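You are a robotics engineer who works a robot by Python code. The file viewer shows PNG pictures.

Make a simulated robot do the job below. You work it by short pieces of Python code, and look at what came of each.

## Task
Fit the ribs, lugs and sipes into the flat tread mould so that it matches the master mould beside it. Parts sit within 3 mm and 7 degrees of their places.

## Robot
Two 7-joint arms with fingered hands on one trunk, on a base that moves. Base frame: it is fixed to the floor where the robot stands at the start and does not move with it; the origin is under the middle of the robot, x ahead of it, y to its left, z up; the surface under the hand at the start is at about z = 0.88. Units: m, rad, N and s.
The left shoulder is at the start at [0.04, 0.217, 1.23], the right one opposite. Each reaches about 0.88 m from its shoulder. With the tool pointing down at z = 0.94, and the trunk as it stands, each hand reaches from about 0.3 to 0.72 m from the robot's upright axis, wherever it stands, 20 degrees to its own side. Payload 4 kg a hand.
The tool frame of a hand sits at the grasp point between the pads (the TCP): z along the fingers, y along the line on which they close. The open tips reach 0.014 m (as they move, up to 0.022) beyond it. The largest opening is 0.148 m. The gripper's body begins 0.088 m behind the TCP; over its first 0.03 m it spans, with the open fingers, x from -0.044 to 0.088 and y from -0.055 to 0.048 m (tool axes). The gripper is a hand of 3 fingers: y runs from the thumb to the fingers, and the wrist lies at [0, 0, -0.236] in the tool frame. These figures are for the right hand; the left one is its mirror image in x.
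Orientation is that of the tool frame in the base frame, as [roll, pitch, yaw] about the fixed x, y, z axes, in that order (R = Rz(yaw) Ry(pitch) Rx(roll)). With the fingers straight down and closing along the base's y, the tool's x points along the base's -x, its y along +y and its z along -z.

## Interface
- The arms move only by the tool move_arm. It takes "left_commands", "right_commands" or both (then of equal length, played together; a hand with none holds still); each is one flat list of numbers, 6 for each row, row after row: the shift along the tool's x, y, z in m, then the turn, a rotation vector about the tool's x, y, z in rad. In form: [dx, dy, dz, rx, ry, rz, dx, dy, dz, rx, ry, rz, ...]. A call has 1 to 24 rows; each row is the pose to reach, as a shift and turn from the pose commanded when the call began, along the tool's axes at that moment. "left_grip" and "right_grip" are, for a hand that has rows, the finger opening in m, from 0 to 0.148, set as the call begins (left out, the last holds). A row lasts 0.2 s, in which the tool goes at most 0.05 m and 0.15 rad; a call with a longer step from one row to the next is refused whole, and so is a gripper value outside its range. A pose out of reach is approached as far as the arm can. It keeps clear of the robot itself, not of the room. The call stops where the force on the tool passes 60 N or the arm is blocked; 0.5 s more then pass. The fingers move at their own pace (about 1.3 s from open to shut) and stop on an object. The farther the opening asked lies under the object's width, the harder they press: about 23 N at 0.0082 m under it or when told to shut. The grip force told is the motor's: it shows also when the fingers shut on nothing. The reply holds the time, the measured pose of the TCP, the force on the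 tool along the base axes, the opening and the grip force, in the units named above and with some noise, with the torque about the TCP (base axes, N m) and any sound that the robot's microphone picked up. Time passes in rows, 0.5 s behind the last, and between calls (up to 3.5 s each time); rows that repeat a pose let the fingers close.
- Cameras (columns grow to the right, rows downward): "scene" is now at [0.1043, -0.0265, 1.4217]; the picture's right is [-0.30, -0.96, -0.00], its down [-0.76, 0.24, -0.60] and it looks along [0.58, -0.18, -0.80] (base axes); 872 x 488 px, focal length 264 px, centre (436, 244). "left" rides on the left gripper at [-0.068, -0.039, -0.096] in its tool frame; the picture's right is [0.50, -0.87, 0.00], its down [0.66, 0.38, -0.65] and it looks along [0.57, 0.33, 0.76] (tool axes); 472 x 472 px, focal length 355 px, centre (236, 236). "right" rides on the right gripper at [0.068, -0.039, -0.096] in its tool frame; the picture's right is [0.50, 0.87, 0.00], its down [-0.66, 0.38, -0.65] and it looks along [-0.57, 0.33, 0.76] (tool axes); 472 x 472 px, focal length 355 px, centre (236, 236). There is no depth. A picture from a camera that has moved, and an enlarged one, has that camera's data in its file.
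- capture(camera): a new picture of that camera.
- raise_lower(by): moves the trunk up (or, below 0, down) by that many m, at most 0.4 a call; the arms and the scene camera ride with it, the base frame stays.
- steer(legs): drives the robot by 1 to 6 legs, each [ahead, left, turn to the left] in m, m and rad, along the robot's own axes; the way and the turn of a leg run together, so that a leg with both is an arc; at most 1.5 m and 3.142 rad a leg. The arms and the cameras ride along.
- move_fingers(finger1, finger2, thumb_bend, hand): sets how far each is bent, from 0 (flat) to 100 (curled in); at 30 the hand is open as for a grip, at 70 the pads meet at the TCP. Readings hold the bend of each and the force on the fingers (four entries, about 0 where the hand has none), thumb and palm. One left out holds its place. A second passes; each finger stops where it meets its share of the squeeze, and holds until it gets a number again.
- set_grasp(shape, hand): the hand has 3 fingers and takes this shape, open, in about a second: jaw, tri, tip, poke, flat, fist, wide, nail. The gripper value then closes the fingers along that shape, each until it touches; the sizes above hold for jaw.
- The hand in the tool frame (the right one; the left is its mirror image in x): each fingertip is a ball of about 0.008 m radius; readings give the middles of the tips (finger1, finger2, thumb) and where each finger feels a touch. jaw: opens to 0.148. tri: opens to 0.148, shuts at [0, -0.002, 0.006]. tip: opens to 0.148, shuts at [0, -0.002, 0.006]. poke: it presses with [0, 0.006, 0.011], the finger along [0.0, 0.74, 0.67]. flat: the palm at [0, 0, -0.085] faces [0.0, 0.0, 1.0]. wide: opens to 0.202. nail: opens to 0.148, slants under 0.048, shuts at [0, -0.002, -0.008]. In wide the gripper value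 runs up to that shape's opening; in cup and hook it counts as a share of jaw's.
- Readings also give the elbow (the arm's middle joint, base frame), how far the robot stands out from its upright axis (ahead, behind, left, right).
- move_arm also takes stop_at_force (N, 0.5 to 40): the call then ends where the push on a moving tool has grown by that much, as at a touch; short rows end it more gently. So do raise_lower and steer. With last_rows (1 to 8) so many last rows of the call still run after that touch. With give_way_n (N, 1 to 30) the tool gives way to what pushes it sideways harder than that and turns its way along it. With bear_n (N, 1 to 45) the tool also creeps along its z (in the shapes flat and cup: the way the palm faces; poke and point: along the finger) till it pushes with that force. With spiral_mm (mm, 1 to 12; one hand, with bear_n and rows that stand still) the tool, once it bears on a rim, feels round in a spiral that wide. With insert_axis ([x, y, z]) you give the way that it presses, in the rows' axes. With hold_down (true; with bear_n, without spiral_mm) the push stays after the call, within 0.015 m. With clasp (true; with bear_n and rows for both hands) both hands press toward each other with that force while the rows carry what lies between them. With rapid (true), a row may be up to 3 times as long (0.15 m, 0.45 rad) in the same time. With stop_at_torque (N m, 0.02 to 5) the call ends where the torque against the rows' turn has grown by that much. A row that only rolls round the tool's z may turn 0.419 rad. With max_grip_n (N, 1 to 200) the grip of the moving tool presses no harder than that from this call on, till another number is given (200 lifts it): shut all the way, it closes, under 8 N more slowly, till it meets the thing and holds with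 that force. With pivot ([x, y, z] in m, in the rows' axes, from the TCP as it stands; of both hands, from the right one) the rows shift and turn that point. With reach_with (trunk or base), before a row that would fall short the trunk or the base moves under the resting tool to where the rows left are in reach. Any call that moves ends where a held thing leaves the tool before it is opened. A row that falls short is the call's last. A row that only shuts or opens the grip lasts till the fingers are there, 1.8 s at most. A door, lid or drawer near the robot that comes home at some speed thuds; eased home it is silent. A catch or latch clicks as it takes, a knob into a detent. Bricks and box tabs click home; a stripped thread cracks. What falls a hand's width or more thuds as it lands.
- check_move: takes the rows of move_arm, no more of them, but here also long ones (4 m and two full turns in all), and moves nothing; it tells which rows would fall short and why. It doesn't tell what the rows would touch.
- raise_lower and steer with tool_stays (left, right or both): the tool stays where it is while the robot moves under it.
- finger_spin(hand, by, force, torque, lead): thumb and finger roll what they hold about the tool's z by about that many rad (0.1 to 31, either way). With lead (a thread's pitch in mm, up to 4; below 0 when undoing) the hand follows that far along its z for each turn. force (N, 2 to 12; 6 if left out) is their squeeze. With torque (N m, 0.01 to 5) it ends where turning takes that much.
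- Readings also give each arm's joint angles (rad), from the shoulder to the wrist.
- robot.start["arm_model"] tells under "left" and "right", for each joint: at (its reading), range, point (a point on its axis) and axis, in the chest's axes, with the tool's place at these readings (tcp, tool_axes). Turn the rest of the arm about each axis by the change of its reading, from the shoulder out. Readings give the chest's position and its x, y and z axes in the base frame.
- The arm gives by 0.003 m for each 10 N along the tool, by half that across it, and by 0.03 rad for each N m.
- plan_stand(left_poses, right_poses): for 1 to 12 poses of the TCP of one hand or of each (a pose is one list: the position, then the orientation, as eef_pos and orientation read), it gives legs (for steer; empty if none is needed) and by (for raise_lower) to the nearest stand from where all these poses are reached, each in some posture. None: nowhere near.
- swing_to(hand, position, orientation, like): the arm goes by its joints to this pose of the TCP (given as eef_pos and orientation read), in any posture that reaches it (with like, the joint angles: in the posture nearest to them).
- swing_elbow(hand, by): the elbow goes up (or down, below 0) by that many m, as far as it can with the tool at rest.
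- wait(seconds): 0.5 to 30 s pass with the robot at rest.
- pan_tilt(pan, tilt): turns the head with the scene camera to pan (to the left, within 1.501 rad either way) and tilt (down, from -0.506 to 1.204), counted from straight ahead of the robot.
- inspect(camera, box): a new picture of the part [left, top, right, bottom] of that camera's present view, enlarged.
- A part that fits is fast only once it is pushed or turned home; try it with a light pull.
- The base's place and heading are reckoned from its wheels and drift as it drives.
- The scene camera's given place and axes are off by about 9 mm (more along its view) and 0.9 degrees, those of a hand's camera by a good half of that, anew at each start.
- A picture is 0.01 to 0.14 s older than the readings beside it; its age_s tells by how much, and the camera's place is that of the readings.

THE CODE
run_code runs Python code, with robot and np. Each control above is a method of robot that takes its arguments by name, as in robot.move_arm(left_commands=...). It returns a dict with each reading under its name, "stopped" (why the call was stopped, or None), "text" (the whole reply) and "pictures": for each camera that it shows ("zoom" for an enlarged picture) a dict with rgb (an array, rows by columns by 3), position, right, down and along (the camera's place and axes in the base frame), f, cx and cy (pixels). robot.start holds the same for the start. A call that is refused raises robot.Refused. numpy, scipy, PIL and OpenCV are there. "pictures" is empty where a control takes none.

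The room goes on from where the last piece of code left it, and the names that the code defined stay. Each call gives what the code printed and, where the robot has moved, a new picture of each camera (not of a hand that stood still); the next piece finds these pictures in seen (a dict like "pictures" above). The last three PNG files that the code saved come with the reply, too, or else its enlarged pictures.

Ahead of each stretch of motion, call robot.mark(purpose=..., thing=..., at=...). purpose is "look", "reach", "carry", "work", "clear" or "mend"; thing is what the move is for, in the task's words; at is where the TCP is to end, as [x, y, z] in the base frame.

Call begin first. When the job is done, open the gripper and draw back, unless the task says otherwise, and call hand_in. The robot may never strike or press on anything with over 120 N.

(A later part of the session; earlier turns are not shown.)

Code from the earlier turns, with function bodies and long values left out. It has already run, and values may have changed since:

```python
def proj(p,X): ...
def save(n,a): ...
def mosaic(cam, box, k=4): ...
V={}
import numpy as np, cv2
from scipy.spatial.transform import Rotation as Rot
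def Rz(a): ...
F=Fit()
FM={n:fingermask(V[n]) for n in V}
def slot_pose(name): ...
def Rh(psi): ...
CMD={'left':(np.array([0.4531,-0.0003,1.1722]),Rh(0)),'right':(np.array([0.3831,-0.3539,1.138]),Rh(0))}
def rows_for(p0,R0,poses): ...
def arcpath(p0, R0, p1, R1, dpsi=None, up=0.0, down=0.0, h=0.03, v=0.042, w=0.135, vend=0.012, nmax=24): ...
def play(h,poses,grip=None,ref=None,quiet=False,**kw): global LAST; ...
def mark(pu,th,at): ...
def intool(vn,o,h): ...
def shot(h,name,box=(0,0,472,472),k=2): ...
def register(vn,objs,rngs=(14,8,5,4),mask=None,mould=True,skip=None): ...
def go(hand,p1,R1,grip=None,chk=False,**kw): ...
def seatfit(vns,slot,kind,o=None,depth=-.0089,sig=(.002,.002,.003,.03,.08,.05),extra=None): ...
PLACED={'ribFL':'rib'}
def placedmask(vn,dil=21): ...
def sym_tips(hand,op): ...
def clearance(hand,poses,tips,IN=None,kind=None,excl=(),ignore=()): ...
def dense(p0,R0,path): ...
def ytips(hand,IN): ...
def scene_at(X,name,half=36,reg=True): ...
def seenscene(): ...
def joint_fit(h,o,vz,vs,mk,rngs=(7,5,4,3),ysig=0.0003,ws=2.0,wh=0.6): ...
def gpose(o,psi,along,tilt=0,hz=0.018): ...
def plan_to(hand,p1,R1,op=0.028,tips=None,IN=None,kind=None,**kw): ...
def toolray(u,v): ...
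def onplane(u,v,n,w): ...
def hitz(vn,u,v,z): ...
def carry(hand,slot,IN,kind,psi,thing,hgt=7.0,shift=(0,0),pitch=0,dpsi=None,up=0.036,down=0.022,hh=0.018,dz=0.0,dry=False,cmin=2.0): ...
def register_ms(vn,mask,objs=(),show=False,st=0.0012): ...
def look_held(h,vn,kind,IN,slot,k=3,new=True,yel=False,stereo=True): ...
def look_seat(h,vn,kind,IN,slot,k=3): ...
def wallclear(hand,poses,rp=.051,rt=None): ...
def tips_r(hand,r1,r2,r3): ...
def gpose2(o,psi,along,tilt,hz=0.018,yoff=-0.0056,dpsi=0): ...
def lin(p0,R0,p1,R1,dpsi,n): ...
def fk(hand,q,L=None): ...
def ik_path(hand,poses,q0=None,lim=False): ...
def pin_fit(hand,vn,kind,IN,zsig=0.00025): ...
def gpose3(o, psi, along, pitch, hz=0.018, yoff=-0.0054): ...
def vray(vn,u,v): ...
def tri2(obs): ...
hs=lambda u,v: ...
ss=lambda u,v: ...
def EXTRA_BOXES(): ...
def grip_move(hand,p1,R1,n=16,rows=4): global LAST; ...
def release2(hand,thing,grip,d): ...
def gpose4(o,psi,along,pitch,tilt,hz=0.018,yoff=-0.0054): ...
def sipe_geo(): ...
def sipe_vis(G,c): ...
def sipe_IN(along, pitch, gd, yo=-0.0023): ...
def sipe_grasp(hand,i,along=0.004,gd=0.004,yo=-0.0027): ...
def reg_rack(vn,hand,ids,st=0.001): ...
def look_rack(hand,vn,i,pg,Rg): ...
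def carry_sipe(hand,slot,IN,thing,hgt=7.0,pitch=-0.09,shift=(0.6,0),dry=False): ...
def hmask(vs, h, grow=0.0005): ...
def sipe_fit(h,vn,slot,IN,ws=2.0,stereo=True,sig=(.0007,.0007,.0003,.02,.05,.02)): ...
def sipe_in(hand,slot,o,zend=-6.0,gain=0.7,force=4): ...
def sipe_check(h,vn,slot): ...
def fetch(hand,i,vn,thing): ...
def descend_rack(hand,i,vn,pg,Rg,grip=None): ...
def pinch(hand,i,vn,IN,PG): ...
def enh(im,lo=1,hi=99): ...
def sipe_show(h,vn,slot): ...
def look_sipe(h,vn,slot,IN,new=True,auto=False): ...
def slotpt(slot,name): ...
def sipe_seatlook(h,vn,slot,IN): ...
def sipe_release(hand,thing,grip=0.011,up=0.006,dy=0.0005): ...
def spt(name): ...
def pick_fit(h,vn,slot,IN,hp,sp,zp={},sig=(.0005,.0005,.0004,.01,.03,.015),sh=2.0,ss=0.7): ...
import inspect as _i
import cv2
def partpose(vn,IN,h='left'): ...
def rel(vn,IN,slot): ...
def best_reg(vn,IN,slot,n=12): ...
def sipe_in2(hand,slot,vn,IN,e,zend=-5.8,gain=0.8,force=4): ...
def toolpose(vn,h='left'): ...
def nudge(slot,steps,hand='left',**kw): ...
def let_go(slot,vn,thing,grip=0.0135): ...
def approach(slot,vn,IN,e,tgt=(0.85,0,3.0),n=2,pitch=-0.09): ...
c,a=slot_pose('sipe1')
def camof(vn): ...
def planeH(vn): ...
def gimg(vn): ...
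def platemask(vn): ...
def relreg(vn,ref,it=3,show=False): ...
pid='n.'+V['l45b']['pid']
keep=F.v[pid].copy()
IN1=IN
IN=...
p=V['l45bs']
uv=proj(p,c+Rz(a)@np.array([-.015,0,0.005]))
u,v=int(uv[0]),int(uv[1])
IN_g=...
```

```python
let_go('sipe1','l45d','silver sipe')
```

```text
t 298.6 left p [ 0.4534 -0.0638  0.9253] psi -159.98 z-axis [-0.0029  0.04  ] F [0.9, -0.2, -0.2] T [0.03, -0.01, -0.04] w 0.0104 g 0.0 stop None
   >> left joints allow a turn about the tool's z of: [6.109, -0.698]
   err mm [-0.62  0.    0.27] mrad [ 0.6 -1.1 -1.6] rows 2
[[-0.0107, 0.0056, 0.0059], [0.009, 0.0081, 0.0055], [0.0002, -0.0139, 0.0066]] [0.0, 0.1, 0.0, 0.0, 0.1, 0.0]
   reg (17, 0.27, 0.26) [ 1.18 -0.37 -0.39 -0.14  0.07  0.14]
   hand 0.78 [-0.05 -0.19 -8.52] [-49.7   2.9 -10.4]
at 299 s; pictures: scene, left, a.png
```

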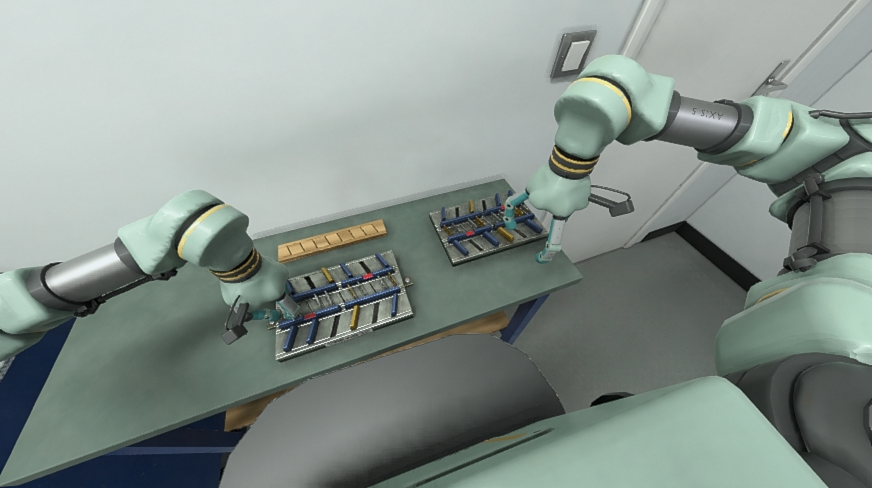

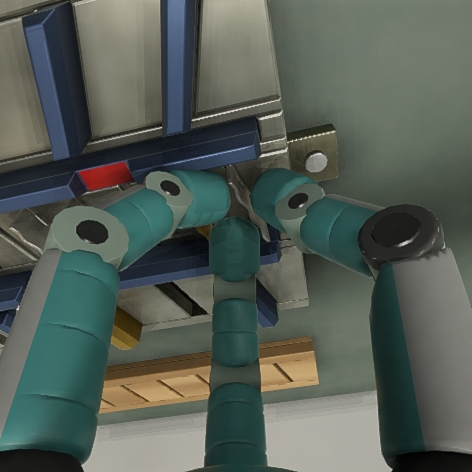

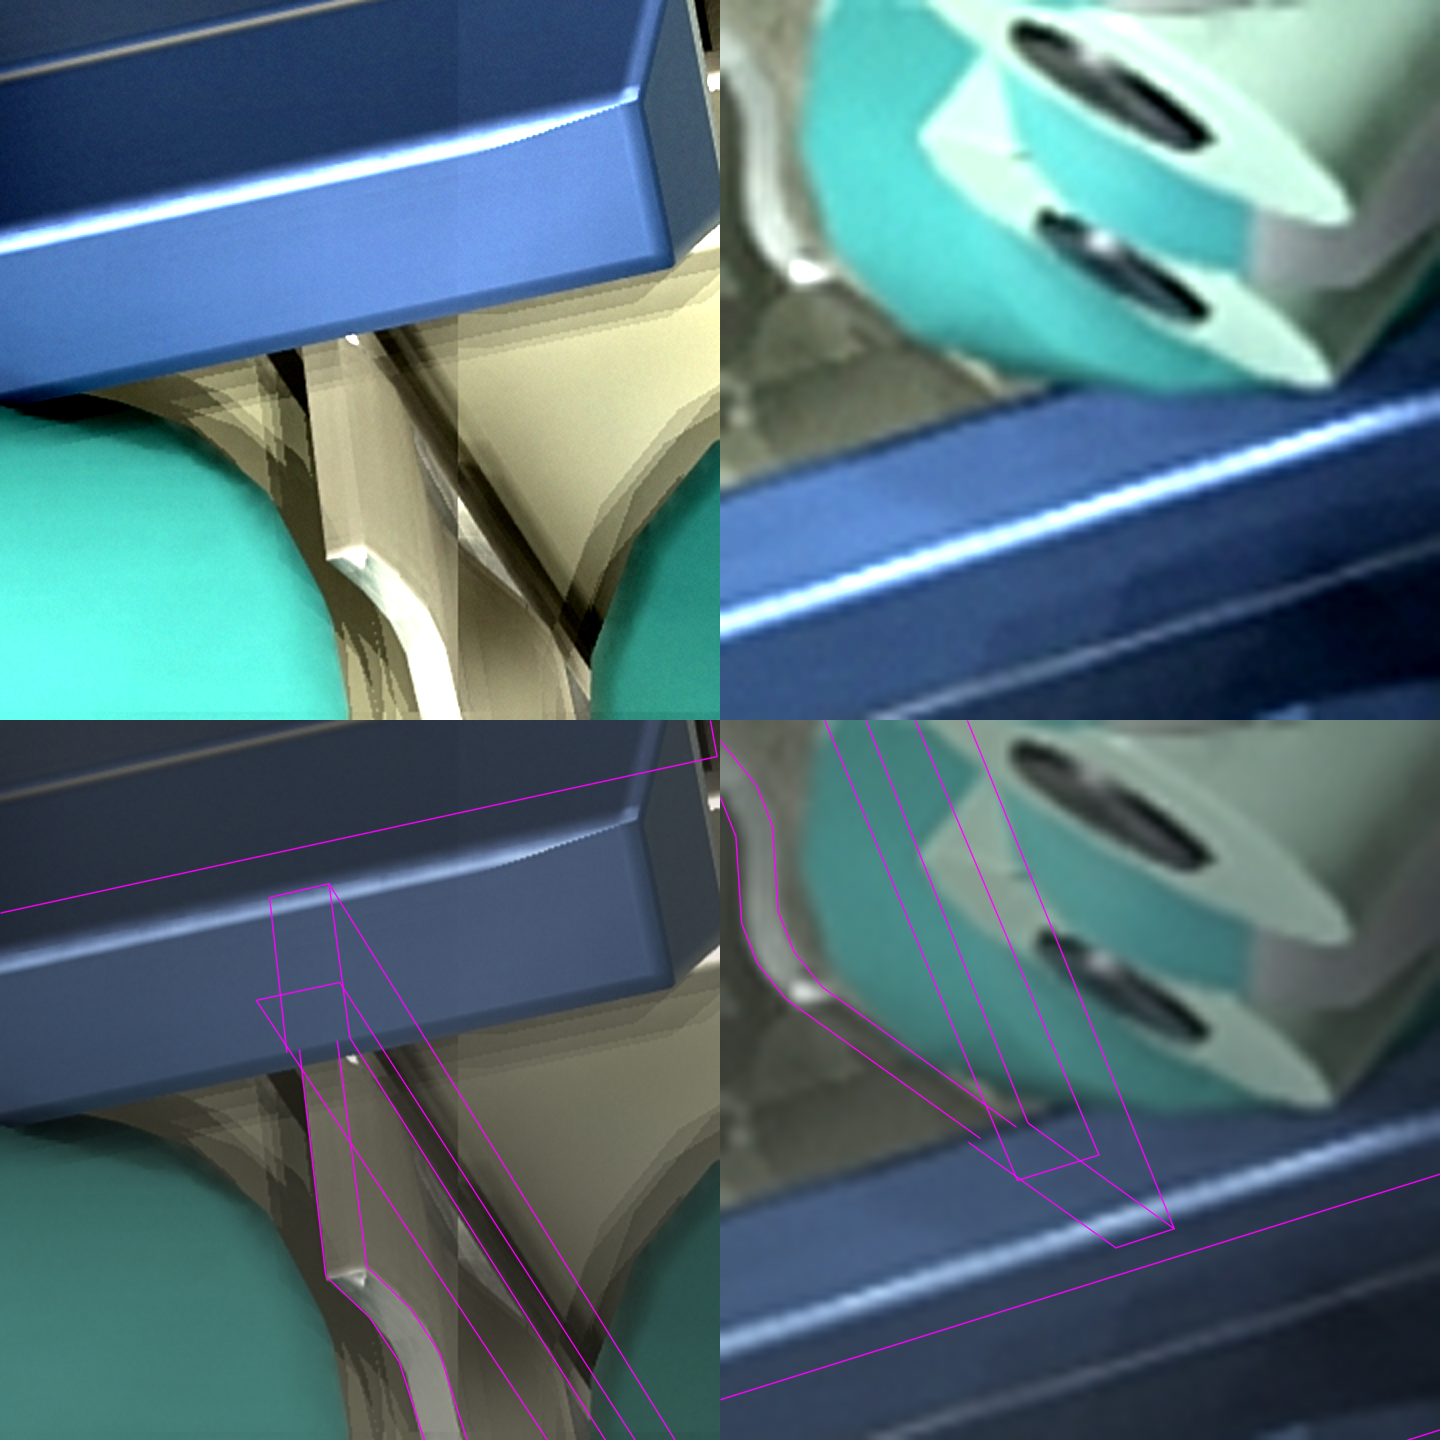

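```python
p0,R0=CMD['left']; pE=np.array([0.39,0.03,1.04]); RE=Rh(172) if False else None
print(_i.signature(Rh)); 
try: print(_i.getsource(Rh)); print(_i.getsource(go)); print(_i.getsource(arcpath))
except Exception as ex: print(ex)
```

```text
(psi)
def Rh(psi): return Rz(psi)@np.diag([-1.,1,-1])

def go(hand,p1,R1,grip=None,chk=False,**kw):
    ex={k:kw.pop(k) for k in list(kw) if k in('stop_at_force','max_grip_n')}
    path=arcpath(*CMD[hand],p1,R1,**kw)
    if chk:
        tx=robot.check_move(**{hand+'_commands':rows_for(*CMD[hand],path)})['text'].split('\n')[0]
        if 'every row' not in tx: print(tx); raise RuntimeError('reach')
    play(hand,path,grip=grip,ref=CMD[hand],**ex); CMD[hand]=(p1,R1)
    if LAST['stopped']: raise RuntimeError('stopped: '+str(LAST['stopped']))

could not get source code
at 299 s; pictures: none, as the robot has not moved
```

```python
p0,R0=CMD['left']; pE=np.array([0.39,0.03,1.04]); RE=Rh(np.radians(175))
print(np.round(Rot.from_matrix(R0.T@RE).as_rotvec(),2))
pre=[(p0+[0,0,.004],R0),(p0+[0,0,.014],R0)]
path=arcpath(*pre[-1],pE,RE,up=0.03,down=0.0,h=0.0)
D=dense(*pre[-1],path); print([np.round(p,3).tolist() for p,R in path]); print(clearance('left',D,sym_tips('left',.03)),clearance('left',D[6:],sym_tips('left',.08)),wallclear('left',D,rp=.08))
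tx=robot.check_move(left_commands=rows_for(p0,R0,pre+path))['text'].split('\n')[0]; print(tx)
```

```text
[-0.04 -0.    0.44]
[[0.455, -0.064, 0.953], [0.454, -0.063, 0.976], [0.442, -0.046, 0.998], [0.427, -0.023, 1.014], [0.413, -0.004, 1.025], [0.403, 0.012, 1.032], [0.395, 0.023, 1.037], [0.39, 0.03, 1.04]]
[(('fingers', 'sipe2'), 8.2, 0), (('fingers', 'ribFL'), 8.9, 0), (('fingers', 'ribNL'), 9.5, 0), (('fingers', 'sipe1'), 12.9, 0)] [(('fingers', 'ribNL'), 36.2, 0), (('fingers', 'lugF1'), 36.6, 0), (('fingers', 'lugN2'), 38.5, 0), (('fingers', 'ribFL'), 39.2, 0)] (175.8, 'f2', 0, 32)
every row is in reach
at 299 s; pictures: scene
```

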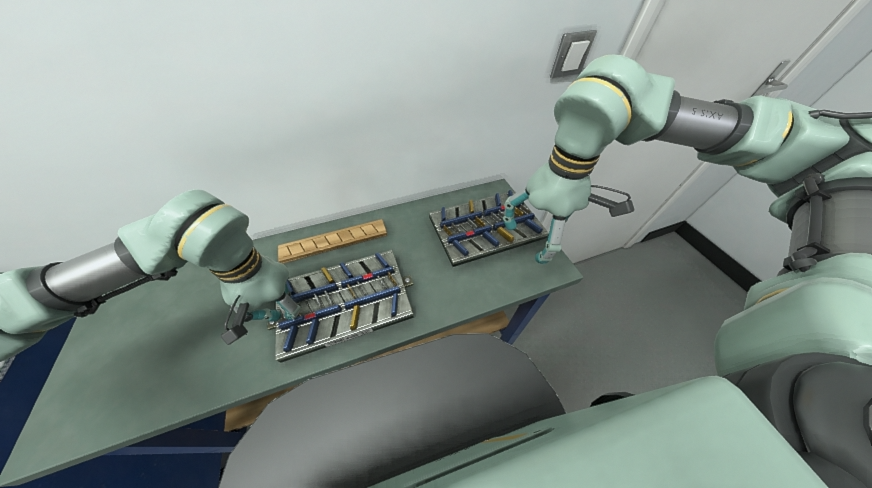

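```python
mark('clear','silver sipe',pE)
play('left',pre,ref=CMD['left'],quiet=True); CMD['left']=pre[-1]
play('left',path,grip=0.08,ref=CMD['left']); CMD['left']=path[-1]
mw=mosaic('scene',[262,210,428,368],6); mm=mosaic('scene',[415,165,565,275],6)
print(type(mw), mw['rgb'].shape if isinstance(mw,dict) else None)
save('a.png',cv2.resize(mw['rgb'],None,fx=1.45,fy=1.45,interpolation=cv2.INTER_CUBIC)); save('b.png',cv2.resize(mm['rgb'],None,fx=1.5,fy=1.5,interpolation=cv2.INTER_CUBIC))
```

```text
t 301.9 left p [0.388  0.0289 1.0414] psi 174.73 z-axis [0.0051 0.0011] F [0.1, 0.2, 0.8] T [0.01, -0.01, -0.01] w 0.0795 g 0.0 stop None
   >> left joints allow a turn about the tool's z of: [5.061, -1.396]
   err mm [-2.  -1.1  1.4] mrad [ 1.1 -5.1 -4.7] rows 8
<class 'dict'> (948, 996, 3)
at 302 s; pictures: scene, left, a.png, b.png
```

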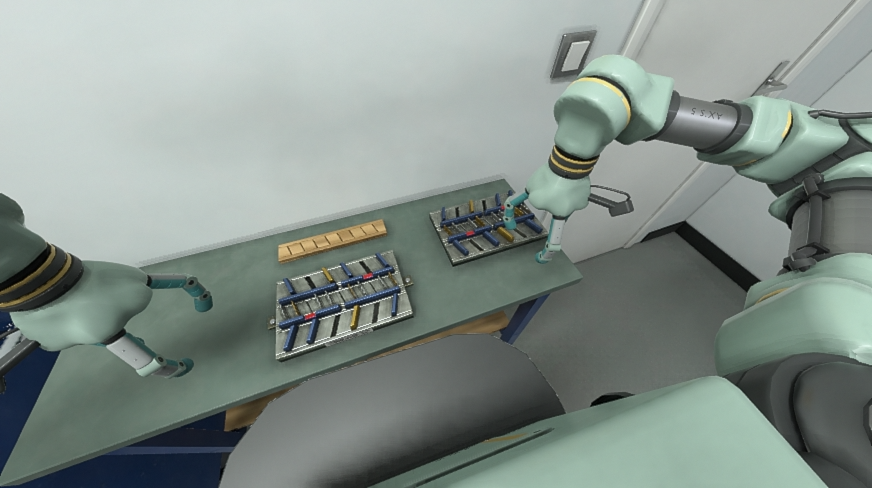

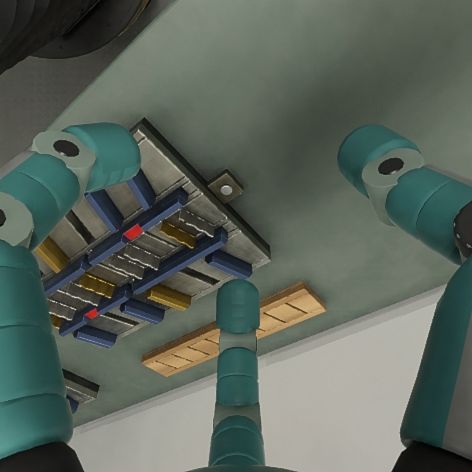

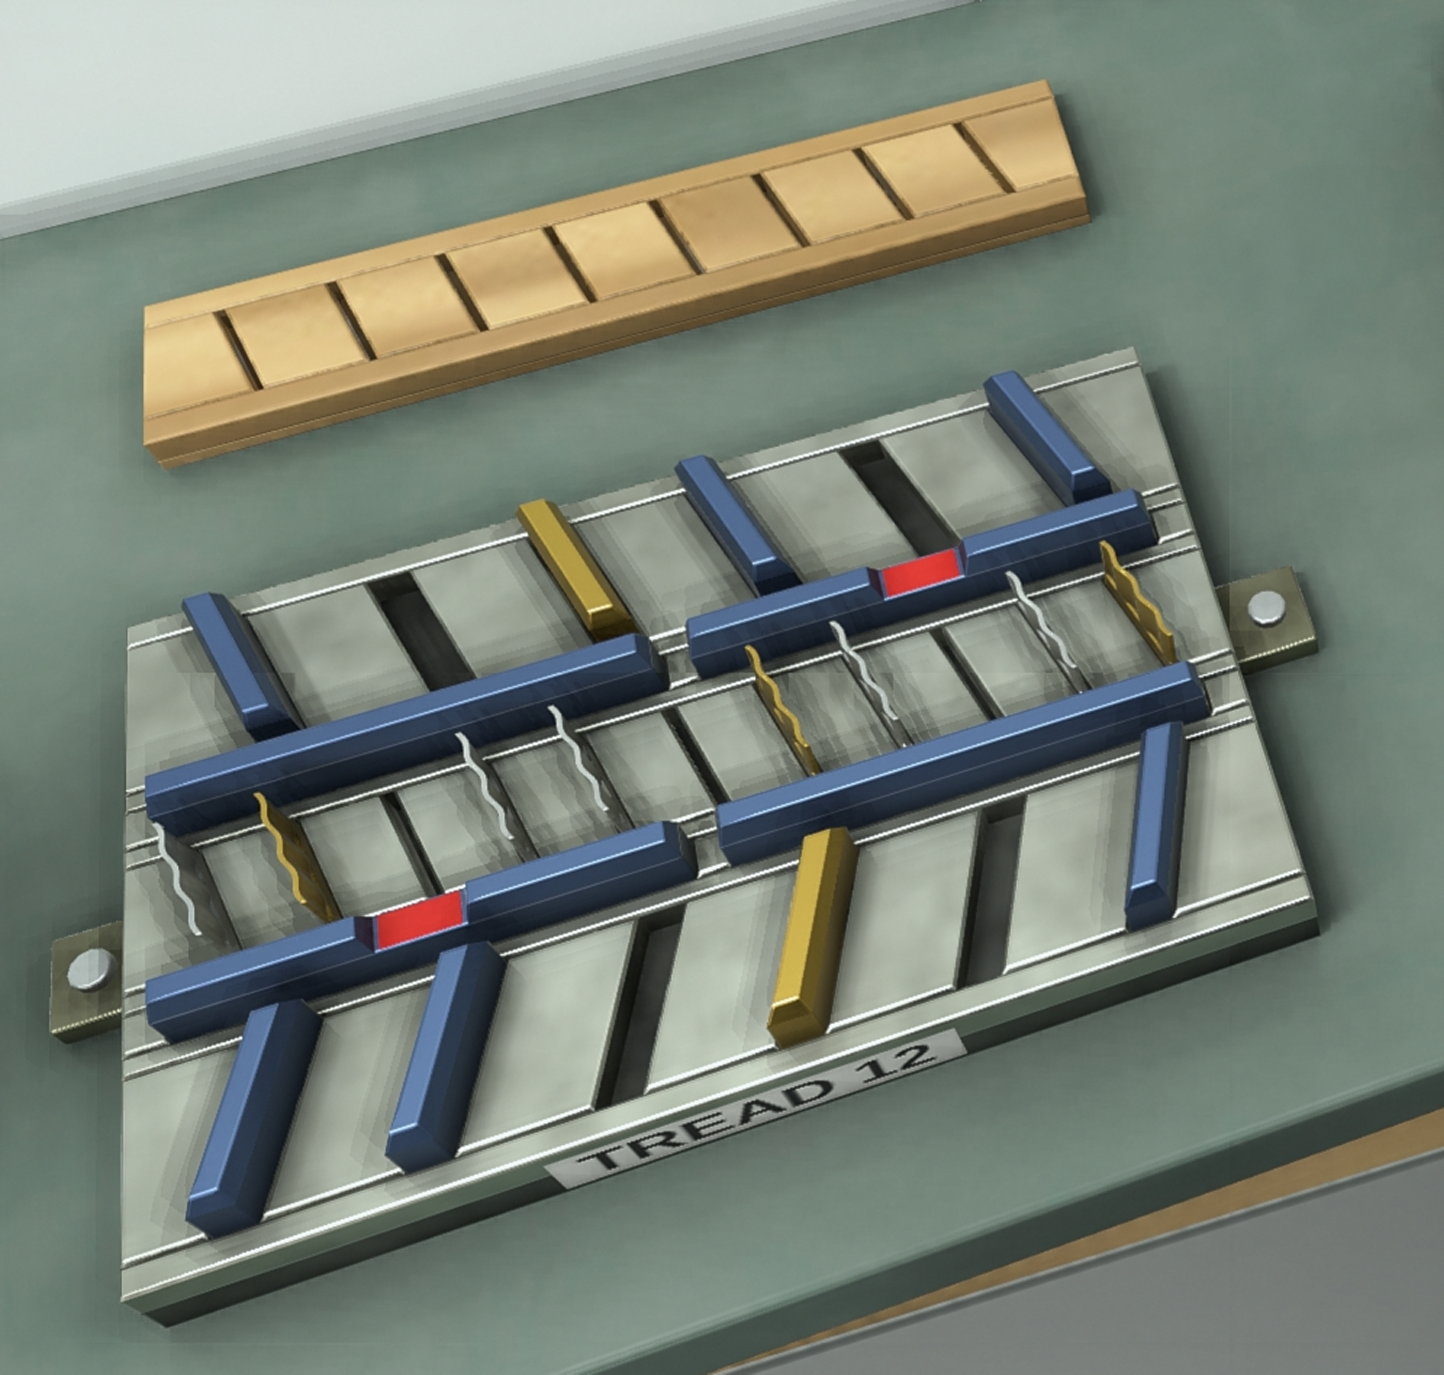

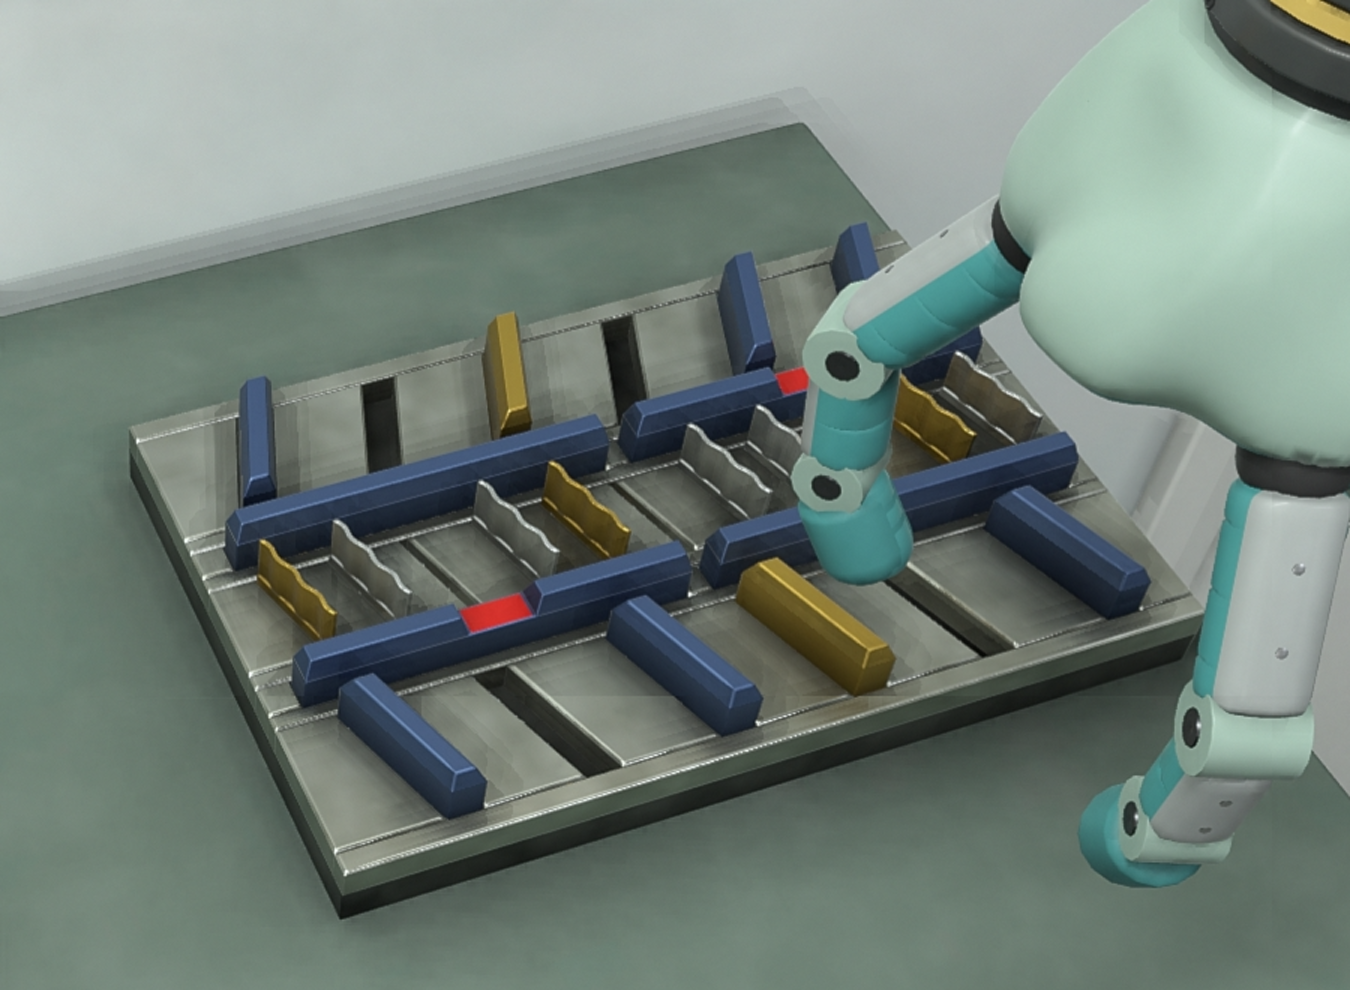

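```python
shot('scene','sF',box=(262,235,428,368),k=6); shot('left','lF',box=(0,100,300,400),k=4); shot('right','rF',box=(300,260,472,432),k=5)
for vn in ('sF','lF','rF'):
    m=FM[vn]|placedmask(vn,9)
    print(vn,register(vn,[],rngs=(16,10,6,4),mask=m)[:2],F.stat(vn,'mould'))
    print('  ',register_ms(vn,m))
names=[]
for sl,k in PLACED.items():
    o='id_'+sl; c,a=slot_pose(sl); F.kind[o]=k; F.add('o.'+o,[c[0],c[1],c[2]-.009,a,0,0],[.001]*6); names.append(o)
save('a.png',F.draw('sF',names,sc=1.5)); save('b.png',F.draw('lF',names,box=[150,150,1100,1050],sc=1.5)); save('c.png',F.draw('rF',names,sc=1.4))
```

```text
sF (np.float64(0.48), array([ 0.13,  0.34, -0.14,  0.19,  0.33, -0.5 ])) (66, 0.48, 0.61)
   ((66, 0.47, 0.61), array([ 0.14,  0.33, -0.14,  0.17,  0.33, -0.45]))
lF (np.float64(0.17), array([ 0.27,  0.18, -0.18,  0.64, -0.78, -1.02])) (67, 0.17, 0.33)
   ((67, 0.16, 0.32), array([ 0.28,  0.18, -0.18,  0.64, -0.76, -1.01]))
rF (np.float64(0.11), array([-0.78,  0.07, -0.41, -0.82,  0.33, -0.09])) (28, 0.11, 0.24)
   ((28, 0.1, 0.21), array([-0.76,  0.09, -0.43, -0.82,  0.3 , -0.04]))
at 302 s; pictures: a.png, b.png, c.png
```

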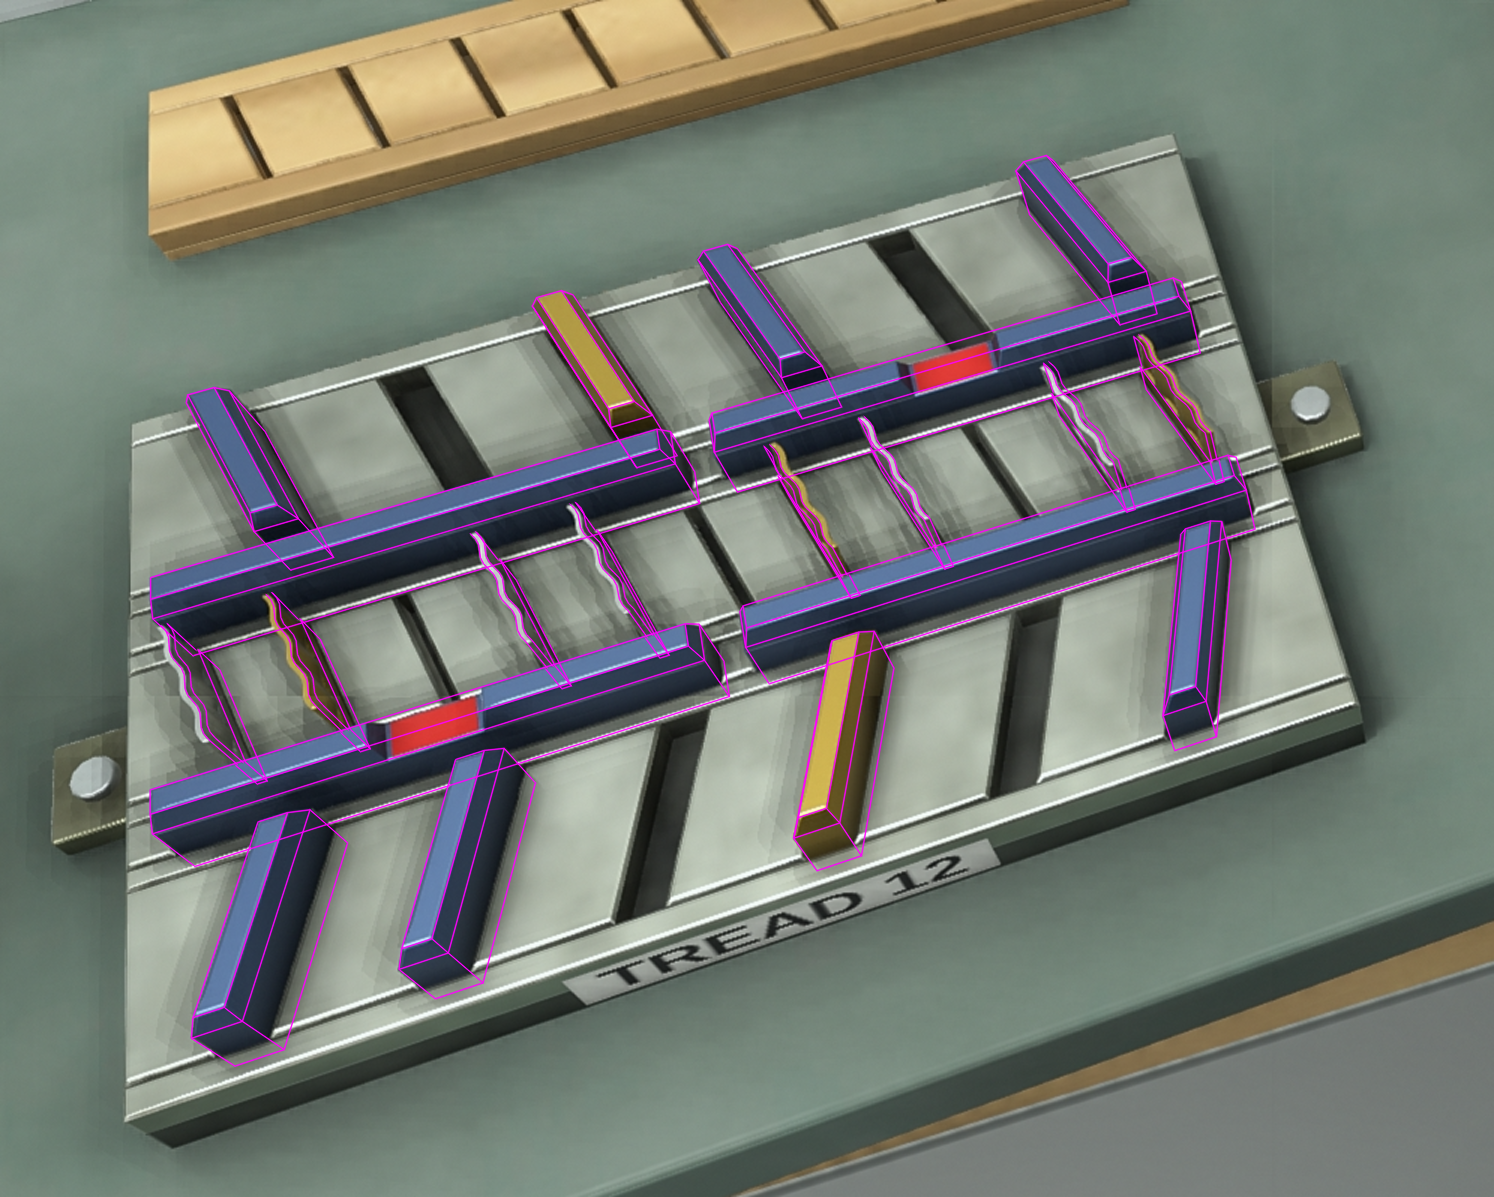

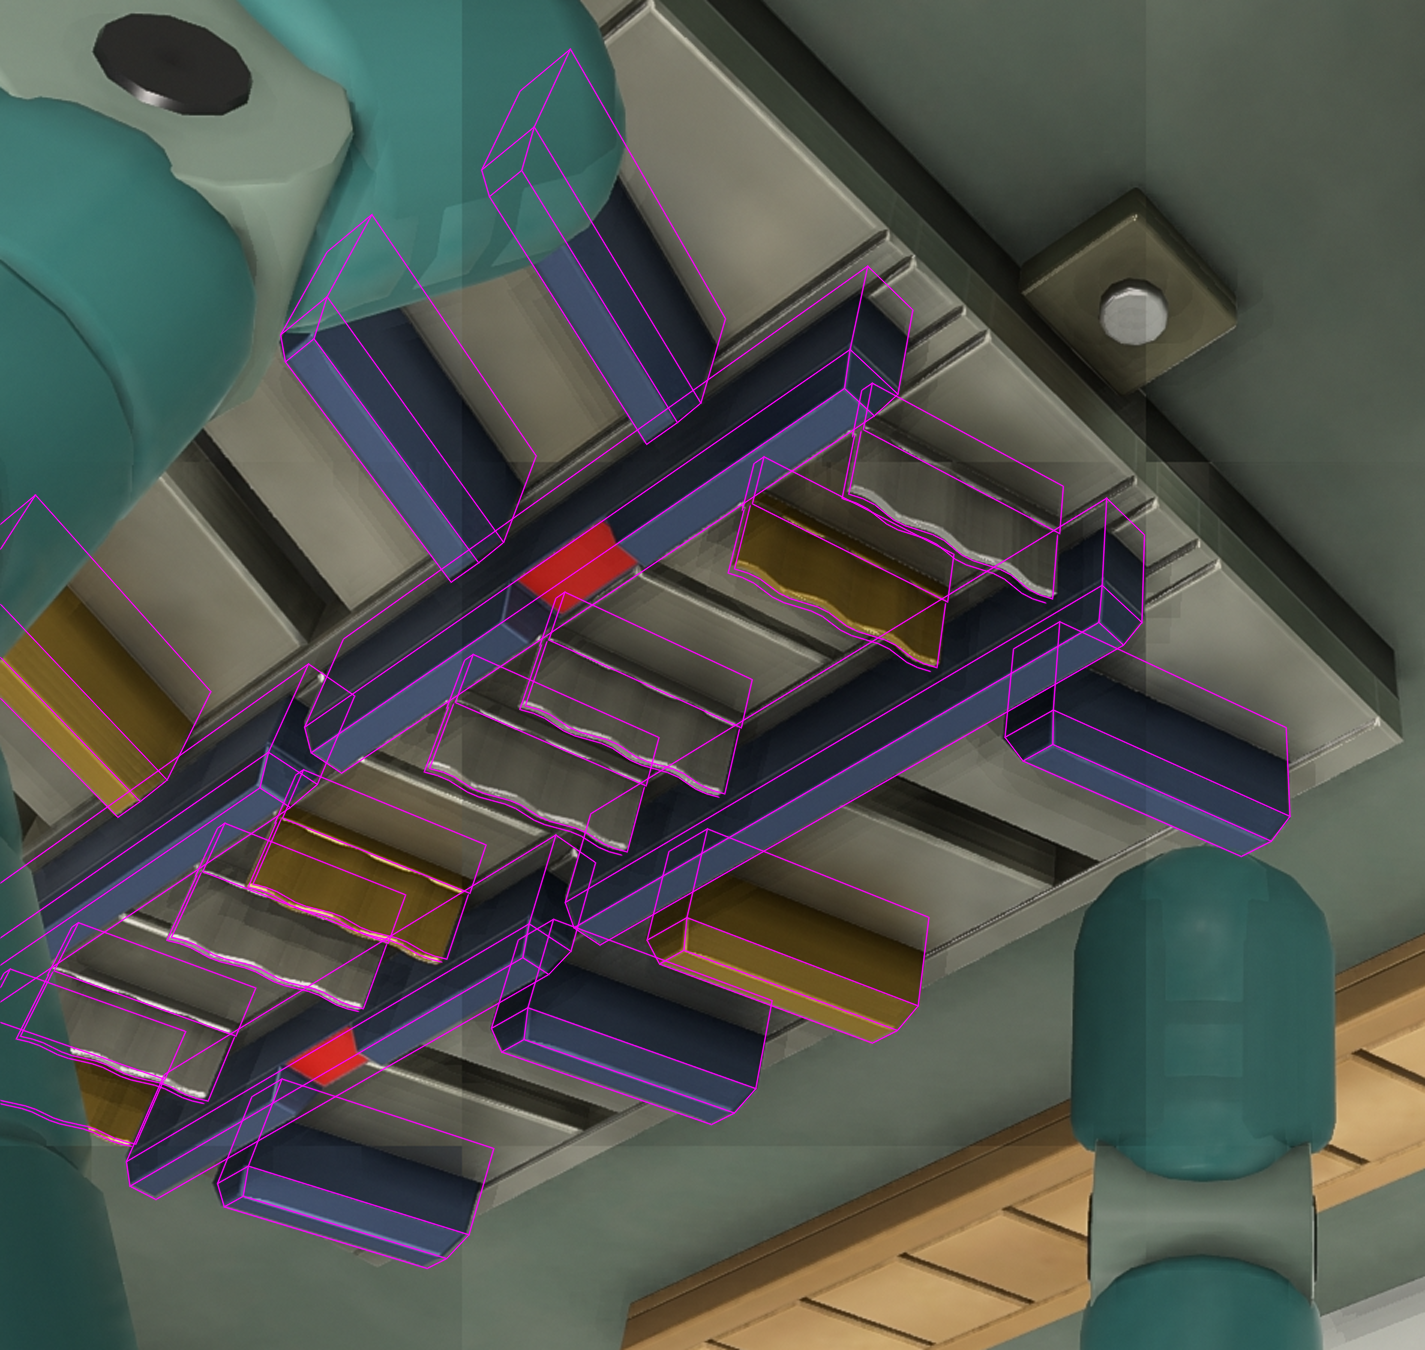

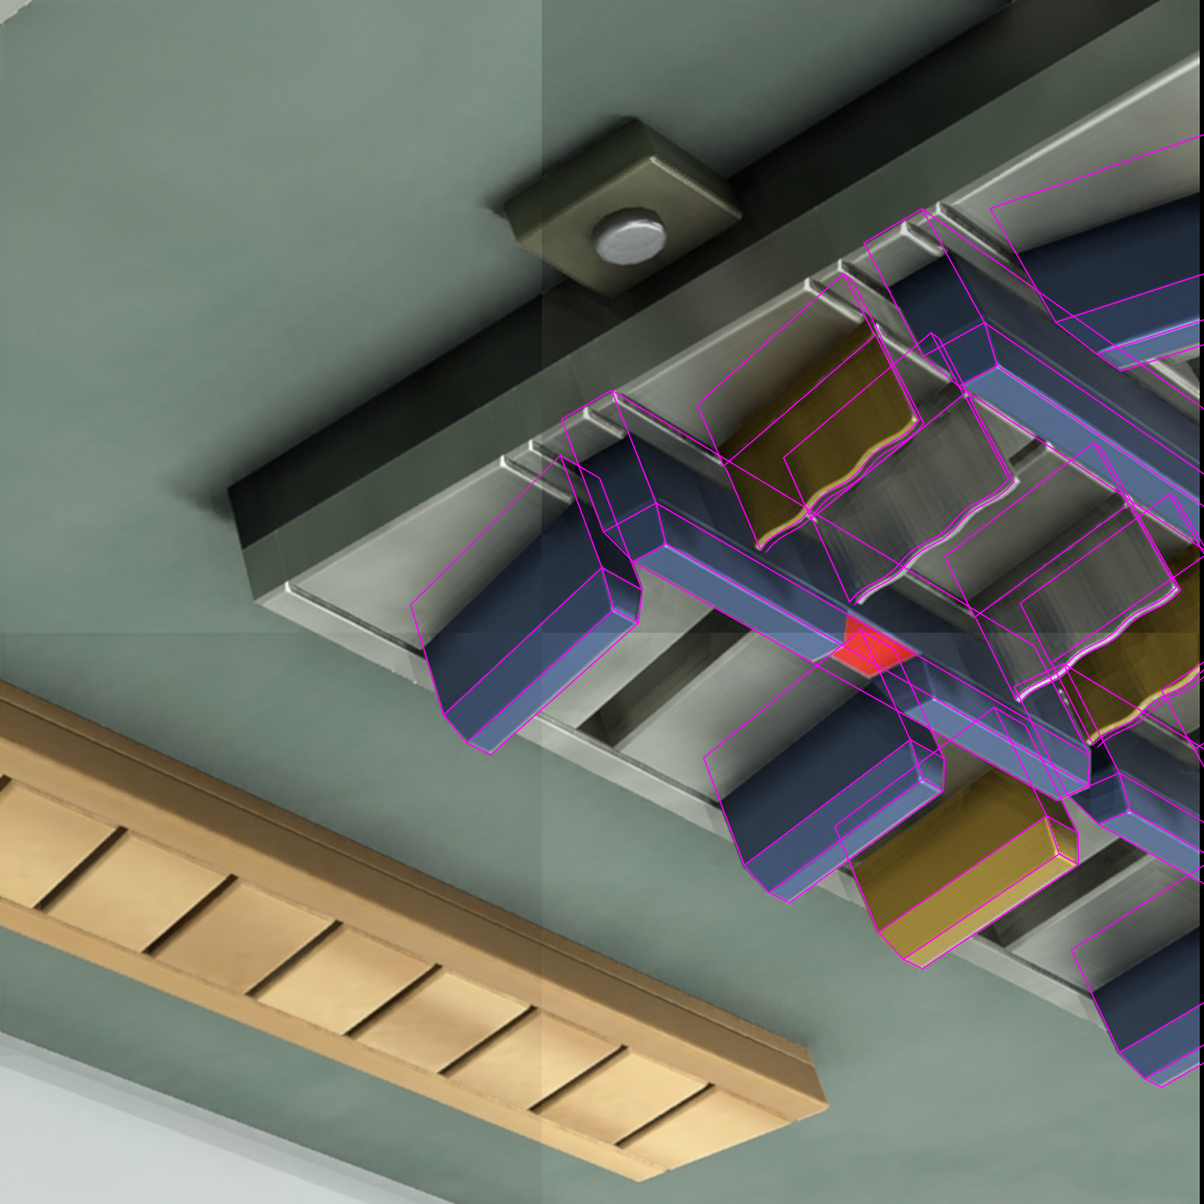

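```python
for sl,k in PLACED.items():
    c,a=slot_pose(sl); vs=[]
    for vn in ('sF','lF','rF'):
        uv=proj(V[vn],c+[0,0,.008]); h,w=V[vn]['rgb'].shape[:2]
        if 20<uv[0]<w-20 and 20<uv[1]<h-20: vs.append(vn)
    r=seatfit(vs,sl,k,o='fin_'+sl,sig=(.001,.001,.002,.02,.06,.03)); print('%-7s'%sl,k,vs,'rms',r[0],'off mm',r[1],'deg',np.round(np.degrees(r[2]/1000),1))
print([k for k in F.v if k.startswith('o.') and 'mas' in k.lower()])
```

```text
ribFL   rib ['sF', 'lF'] rms 0.45 off mm [ 0.1  -0.17 -9.15] deg [-0.7  0.2 -0.1]
ribNL   red ['sF', 'lF'] rms 0.53 off mm [-0.06  0.09 -9.14] deg [-0.1  0.2 -0.1]
ribNR   rib ['sF', 'lF', 'rF'] rms 0.39 off mm [ 0.34  0.28 -9.32] deg [-0.6  0.   0.2]
ribFR   red ['sF', 'lF', 'rF'] rms 0.66 off mm [ 0.27  0.21 -9.09] deg [-0.4 -0.2  0.2]
lugF4   lug+ ['sF', 'lF', 'rF'] rms 0.48 off mm [ 0.09 -0.33 -9.18] deg [-1.5  0.3 -0.1]
lugF1   lug+ ['sF', 'lF'] rms 0.25 off mm [ 0.01 -0.24 -9.26] deg [ 0.1 -0.2 -0. ]
lugF6   lug+ ['sF', 'lF', 'rF'] rms 0.79 off mm [-0.4  -0.43 -9.41] deg [-0.9  0.   0.1]
lugN6   lug- ['sF'] rms 0.33 off mm [-0.11  0.04 -9.12] deg [ 0.4 -0.  -0.1]
lugN2   lug- ['sF', 'lF'] rms 0.2 off mm [-0.43 -0.27 -9.12] deg [-0.6 -0.1 -0.1]
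lugF3   lug+ ['sF', 'lF', 'rF'] rms 0.53 off mm [-0.07 -0.47 -9.3 ] deg [-1.1  0.4 -0. ]
lugN4   lug- ['sF', 'lF'] rms 0.25 off mm [-0.01 -0.27 -9.28] deg [-0.7 -0.3 -0.1]
lugN1   lug- ['sF', 'lF'] rms 0.2 off mm [-0.08 -0.49 -9.1 ] deg [-0.8 -0.1 -0.2]
sipe7   sipe ['sF', 'lF', 'rF'] rms 0.57 off mm [-0.19 -0.31 -9.01] deg [ 2.3 -0.3 -0.3]
sipe8   sipe ['sF', 'lF', 'rF'] rms 0.5 off mm [-0.04 -0.35 -8.95] deg [-0.  -0.4  0.5]
sipe11  sipe ['sF', 'lF', 'rF'] rms 0.85 off mm [-0.27 -0.47 -8.71] deg [ 1.5 -0.4  0.6]
sipe5   sipe ['sF', 'lF'] rms 0.13 off mm [-0.26  0.16 -8.91] deg [-1.   0.1 -0.1]
sipe4   sipe ['sF', 'lF'] rms 0.23 off mm [-0.35  0.09 -8.9 ] deg [ 0.  -0.2 -0.3]
sipe10  sipe ['sF', 'lF', 'rF'] rms 0.53 off mm [-0.4   0.02 -8.96] deg [-0.7 -0.4  0. ]
sipe2   sipe ['sF', 'lF'] rms 0.45 off mm [ 0.11  0.29 -9.32] deg [-1.2 -0.2 -0.2]
sipe1   sipe ['sF', 'lF'] rms 0.28 off mm [-0.08  0.32 -9.33] deg [-1.6  0.1 -0. ]
['o.master']
at 302 s; pictures: none, as the robot has not moved
```

```python
shot('scene','sM',box=(420,180,560,272),k=6); shot('right','rM',box=(0,70,330,360),k=4)
Rw,tw=F.pose('mould'); Rm,tm=F.pose('master'); print(np.round(tm,4),np.degrees(F.v['o.master'][3]),np.degrees(F.v['o.mould'][3]))
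da=F.v['o.master'][3]-F.v['o.mould'][3]
if abs(np.cos(da)-1)<.5: da+=np.pi
names=[]
for sl,k in PLACED.items():
    c,a=slot_pose(sl); cm=tm+Rz(da)@(c-tw); o='ms_'+sl; F.kind[o]=k; F.add('o.'+o,[cm[0],cm[1],cm[2]-.009,a+da,0,0],[.001]*6); names.append(o)
save('a.png',F.draw('sM',names,sc=1.7)); save('b.png',F.draw('rM',names,sc=1.1))
```

```text
[ 0.5656 -0.5487  0.903 ] 182.62166987592892 2.5826289004698975
at 302 s; pictures: a.png, b.png
```

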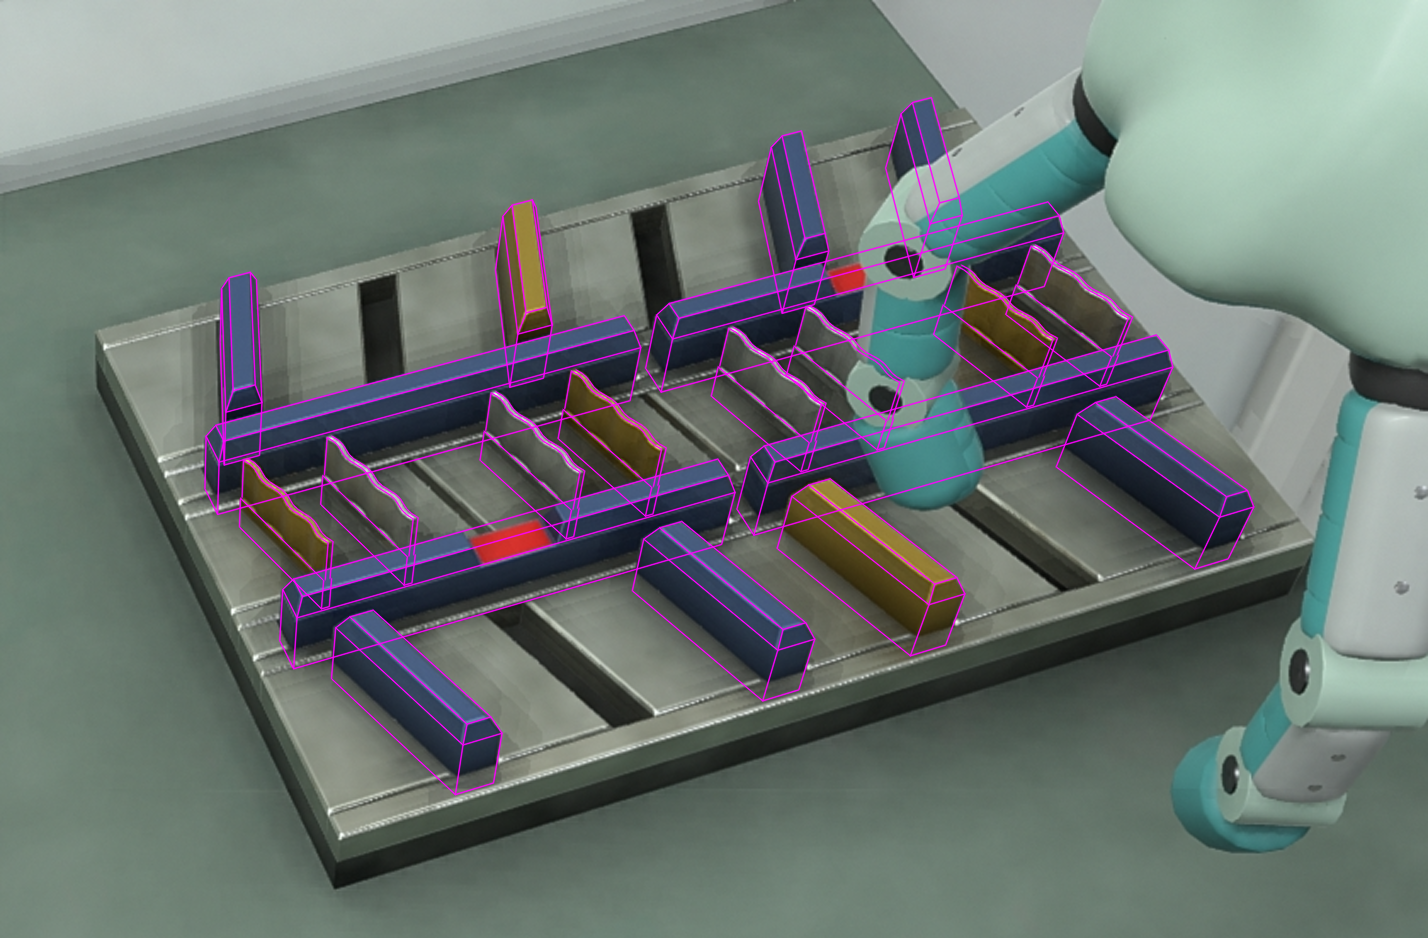

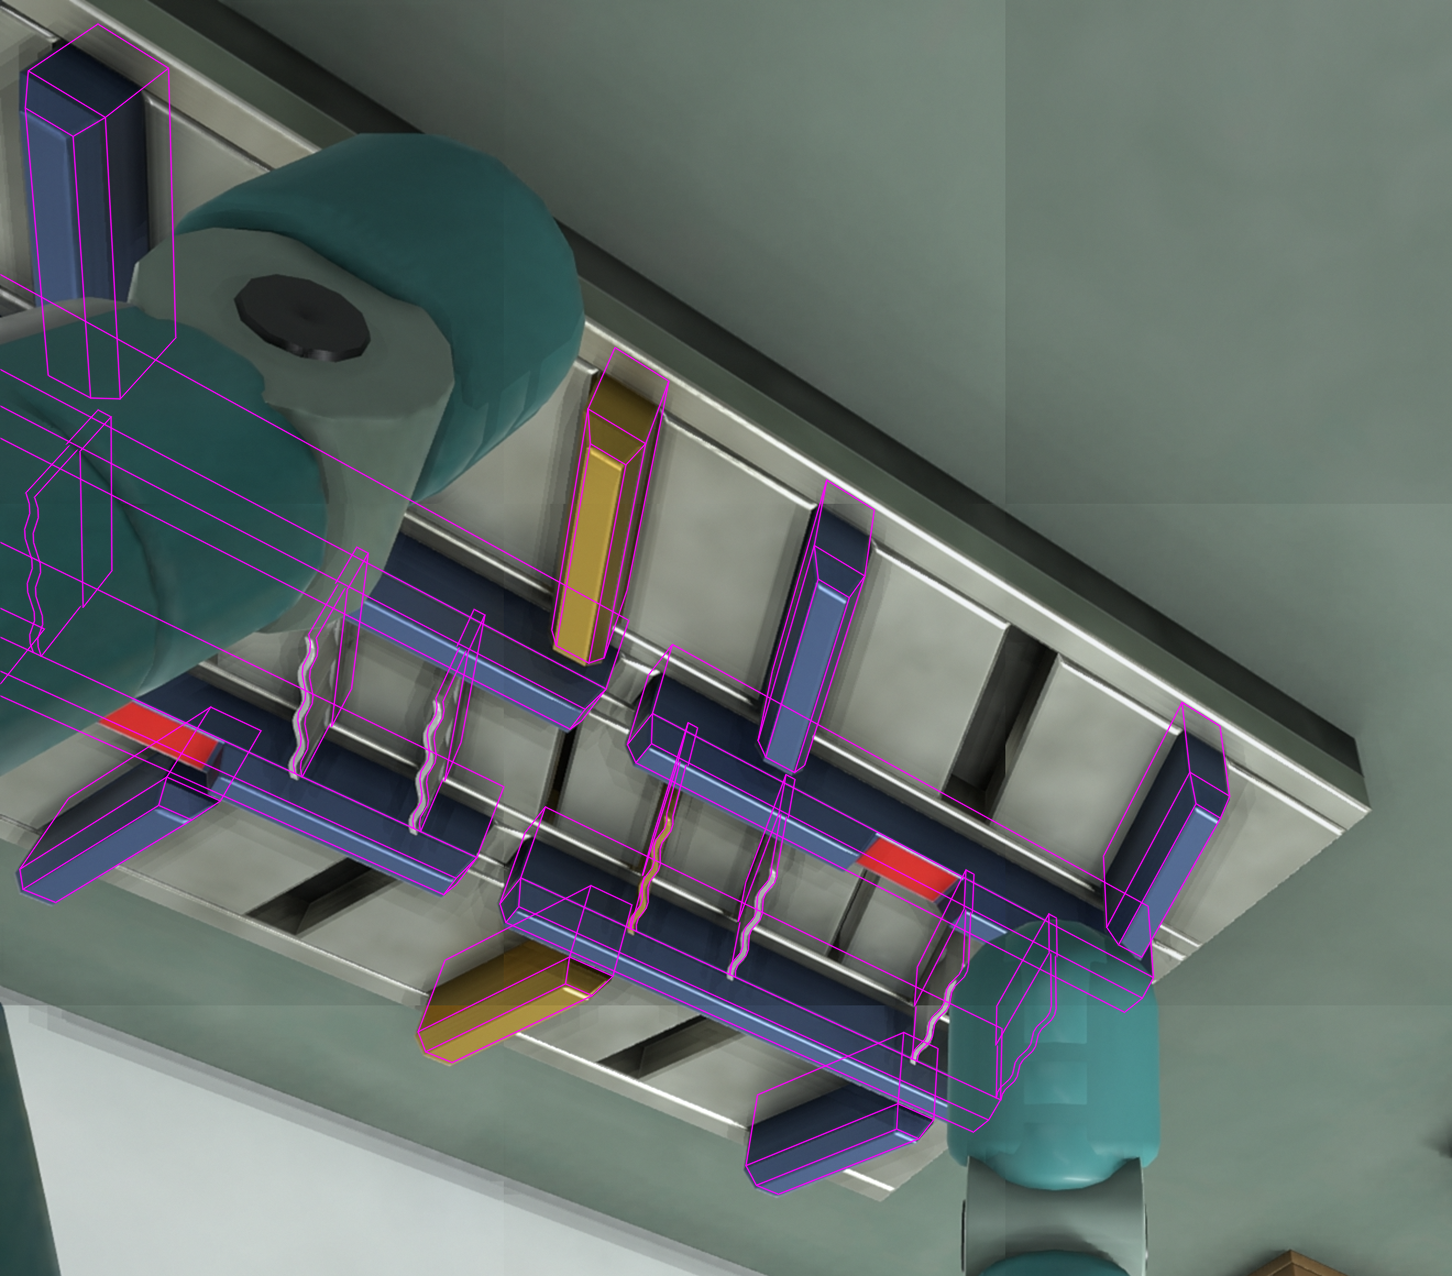

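Request:
hand_in()

```text
Handed in.
```

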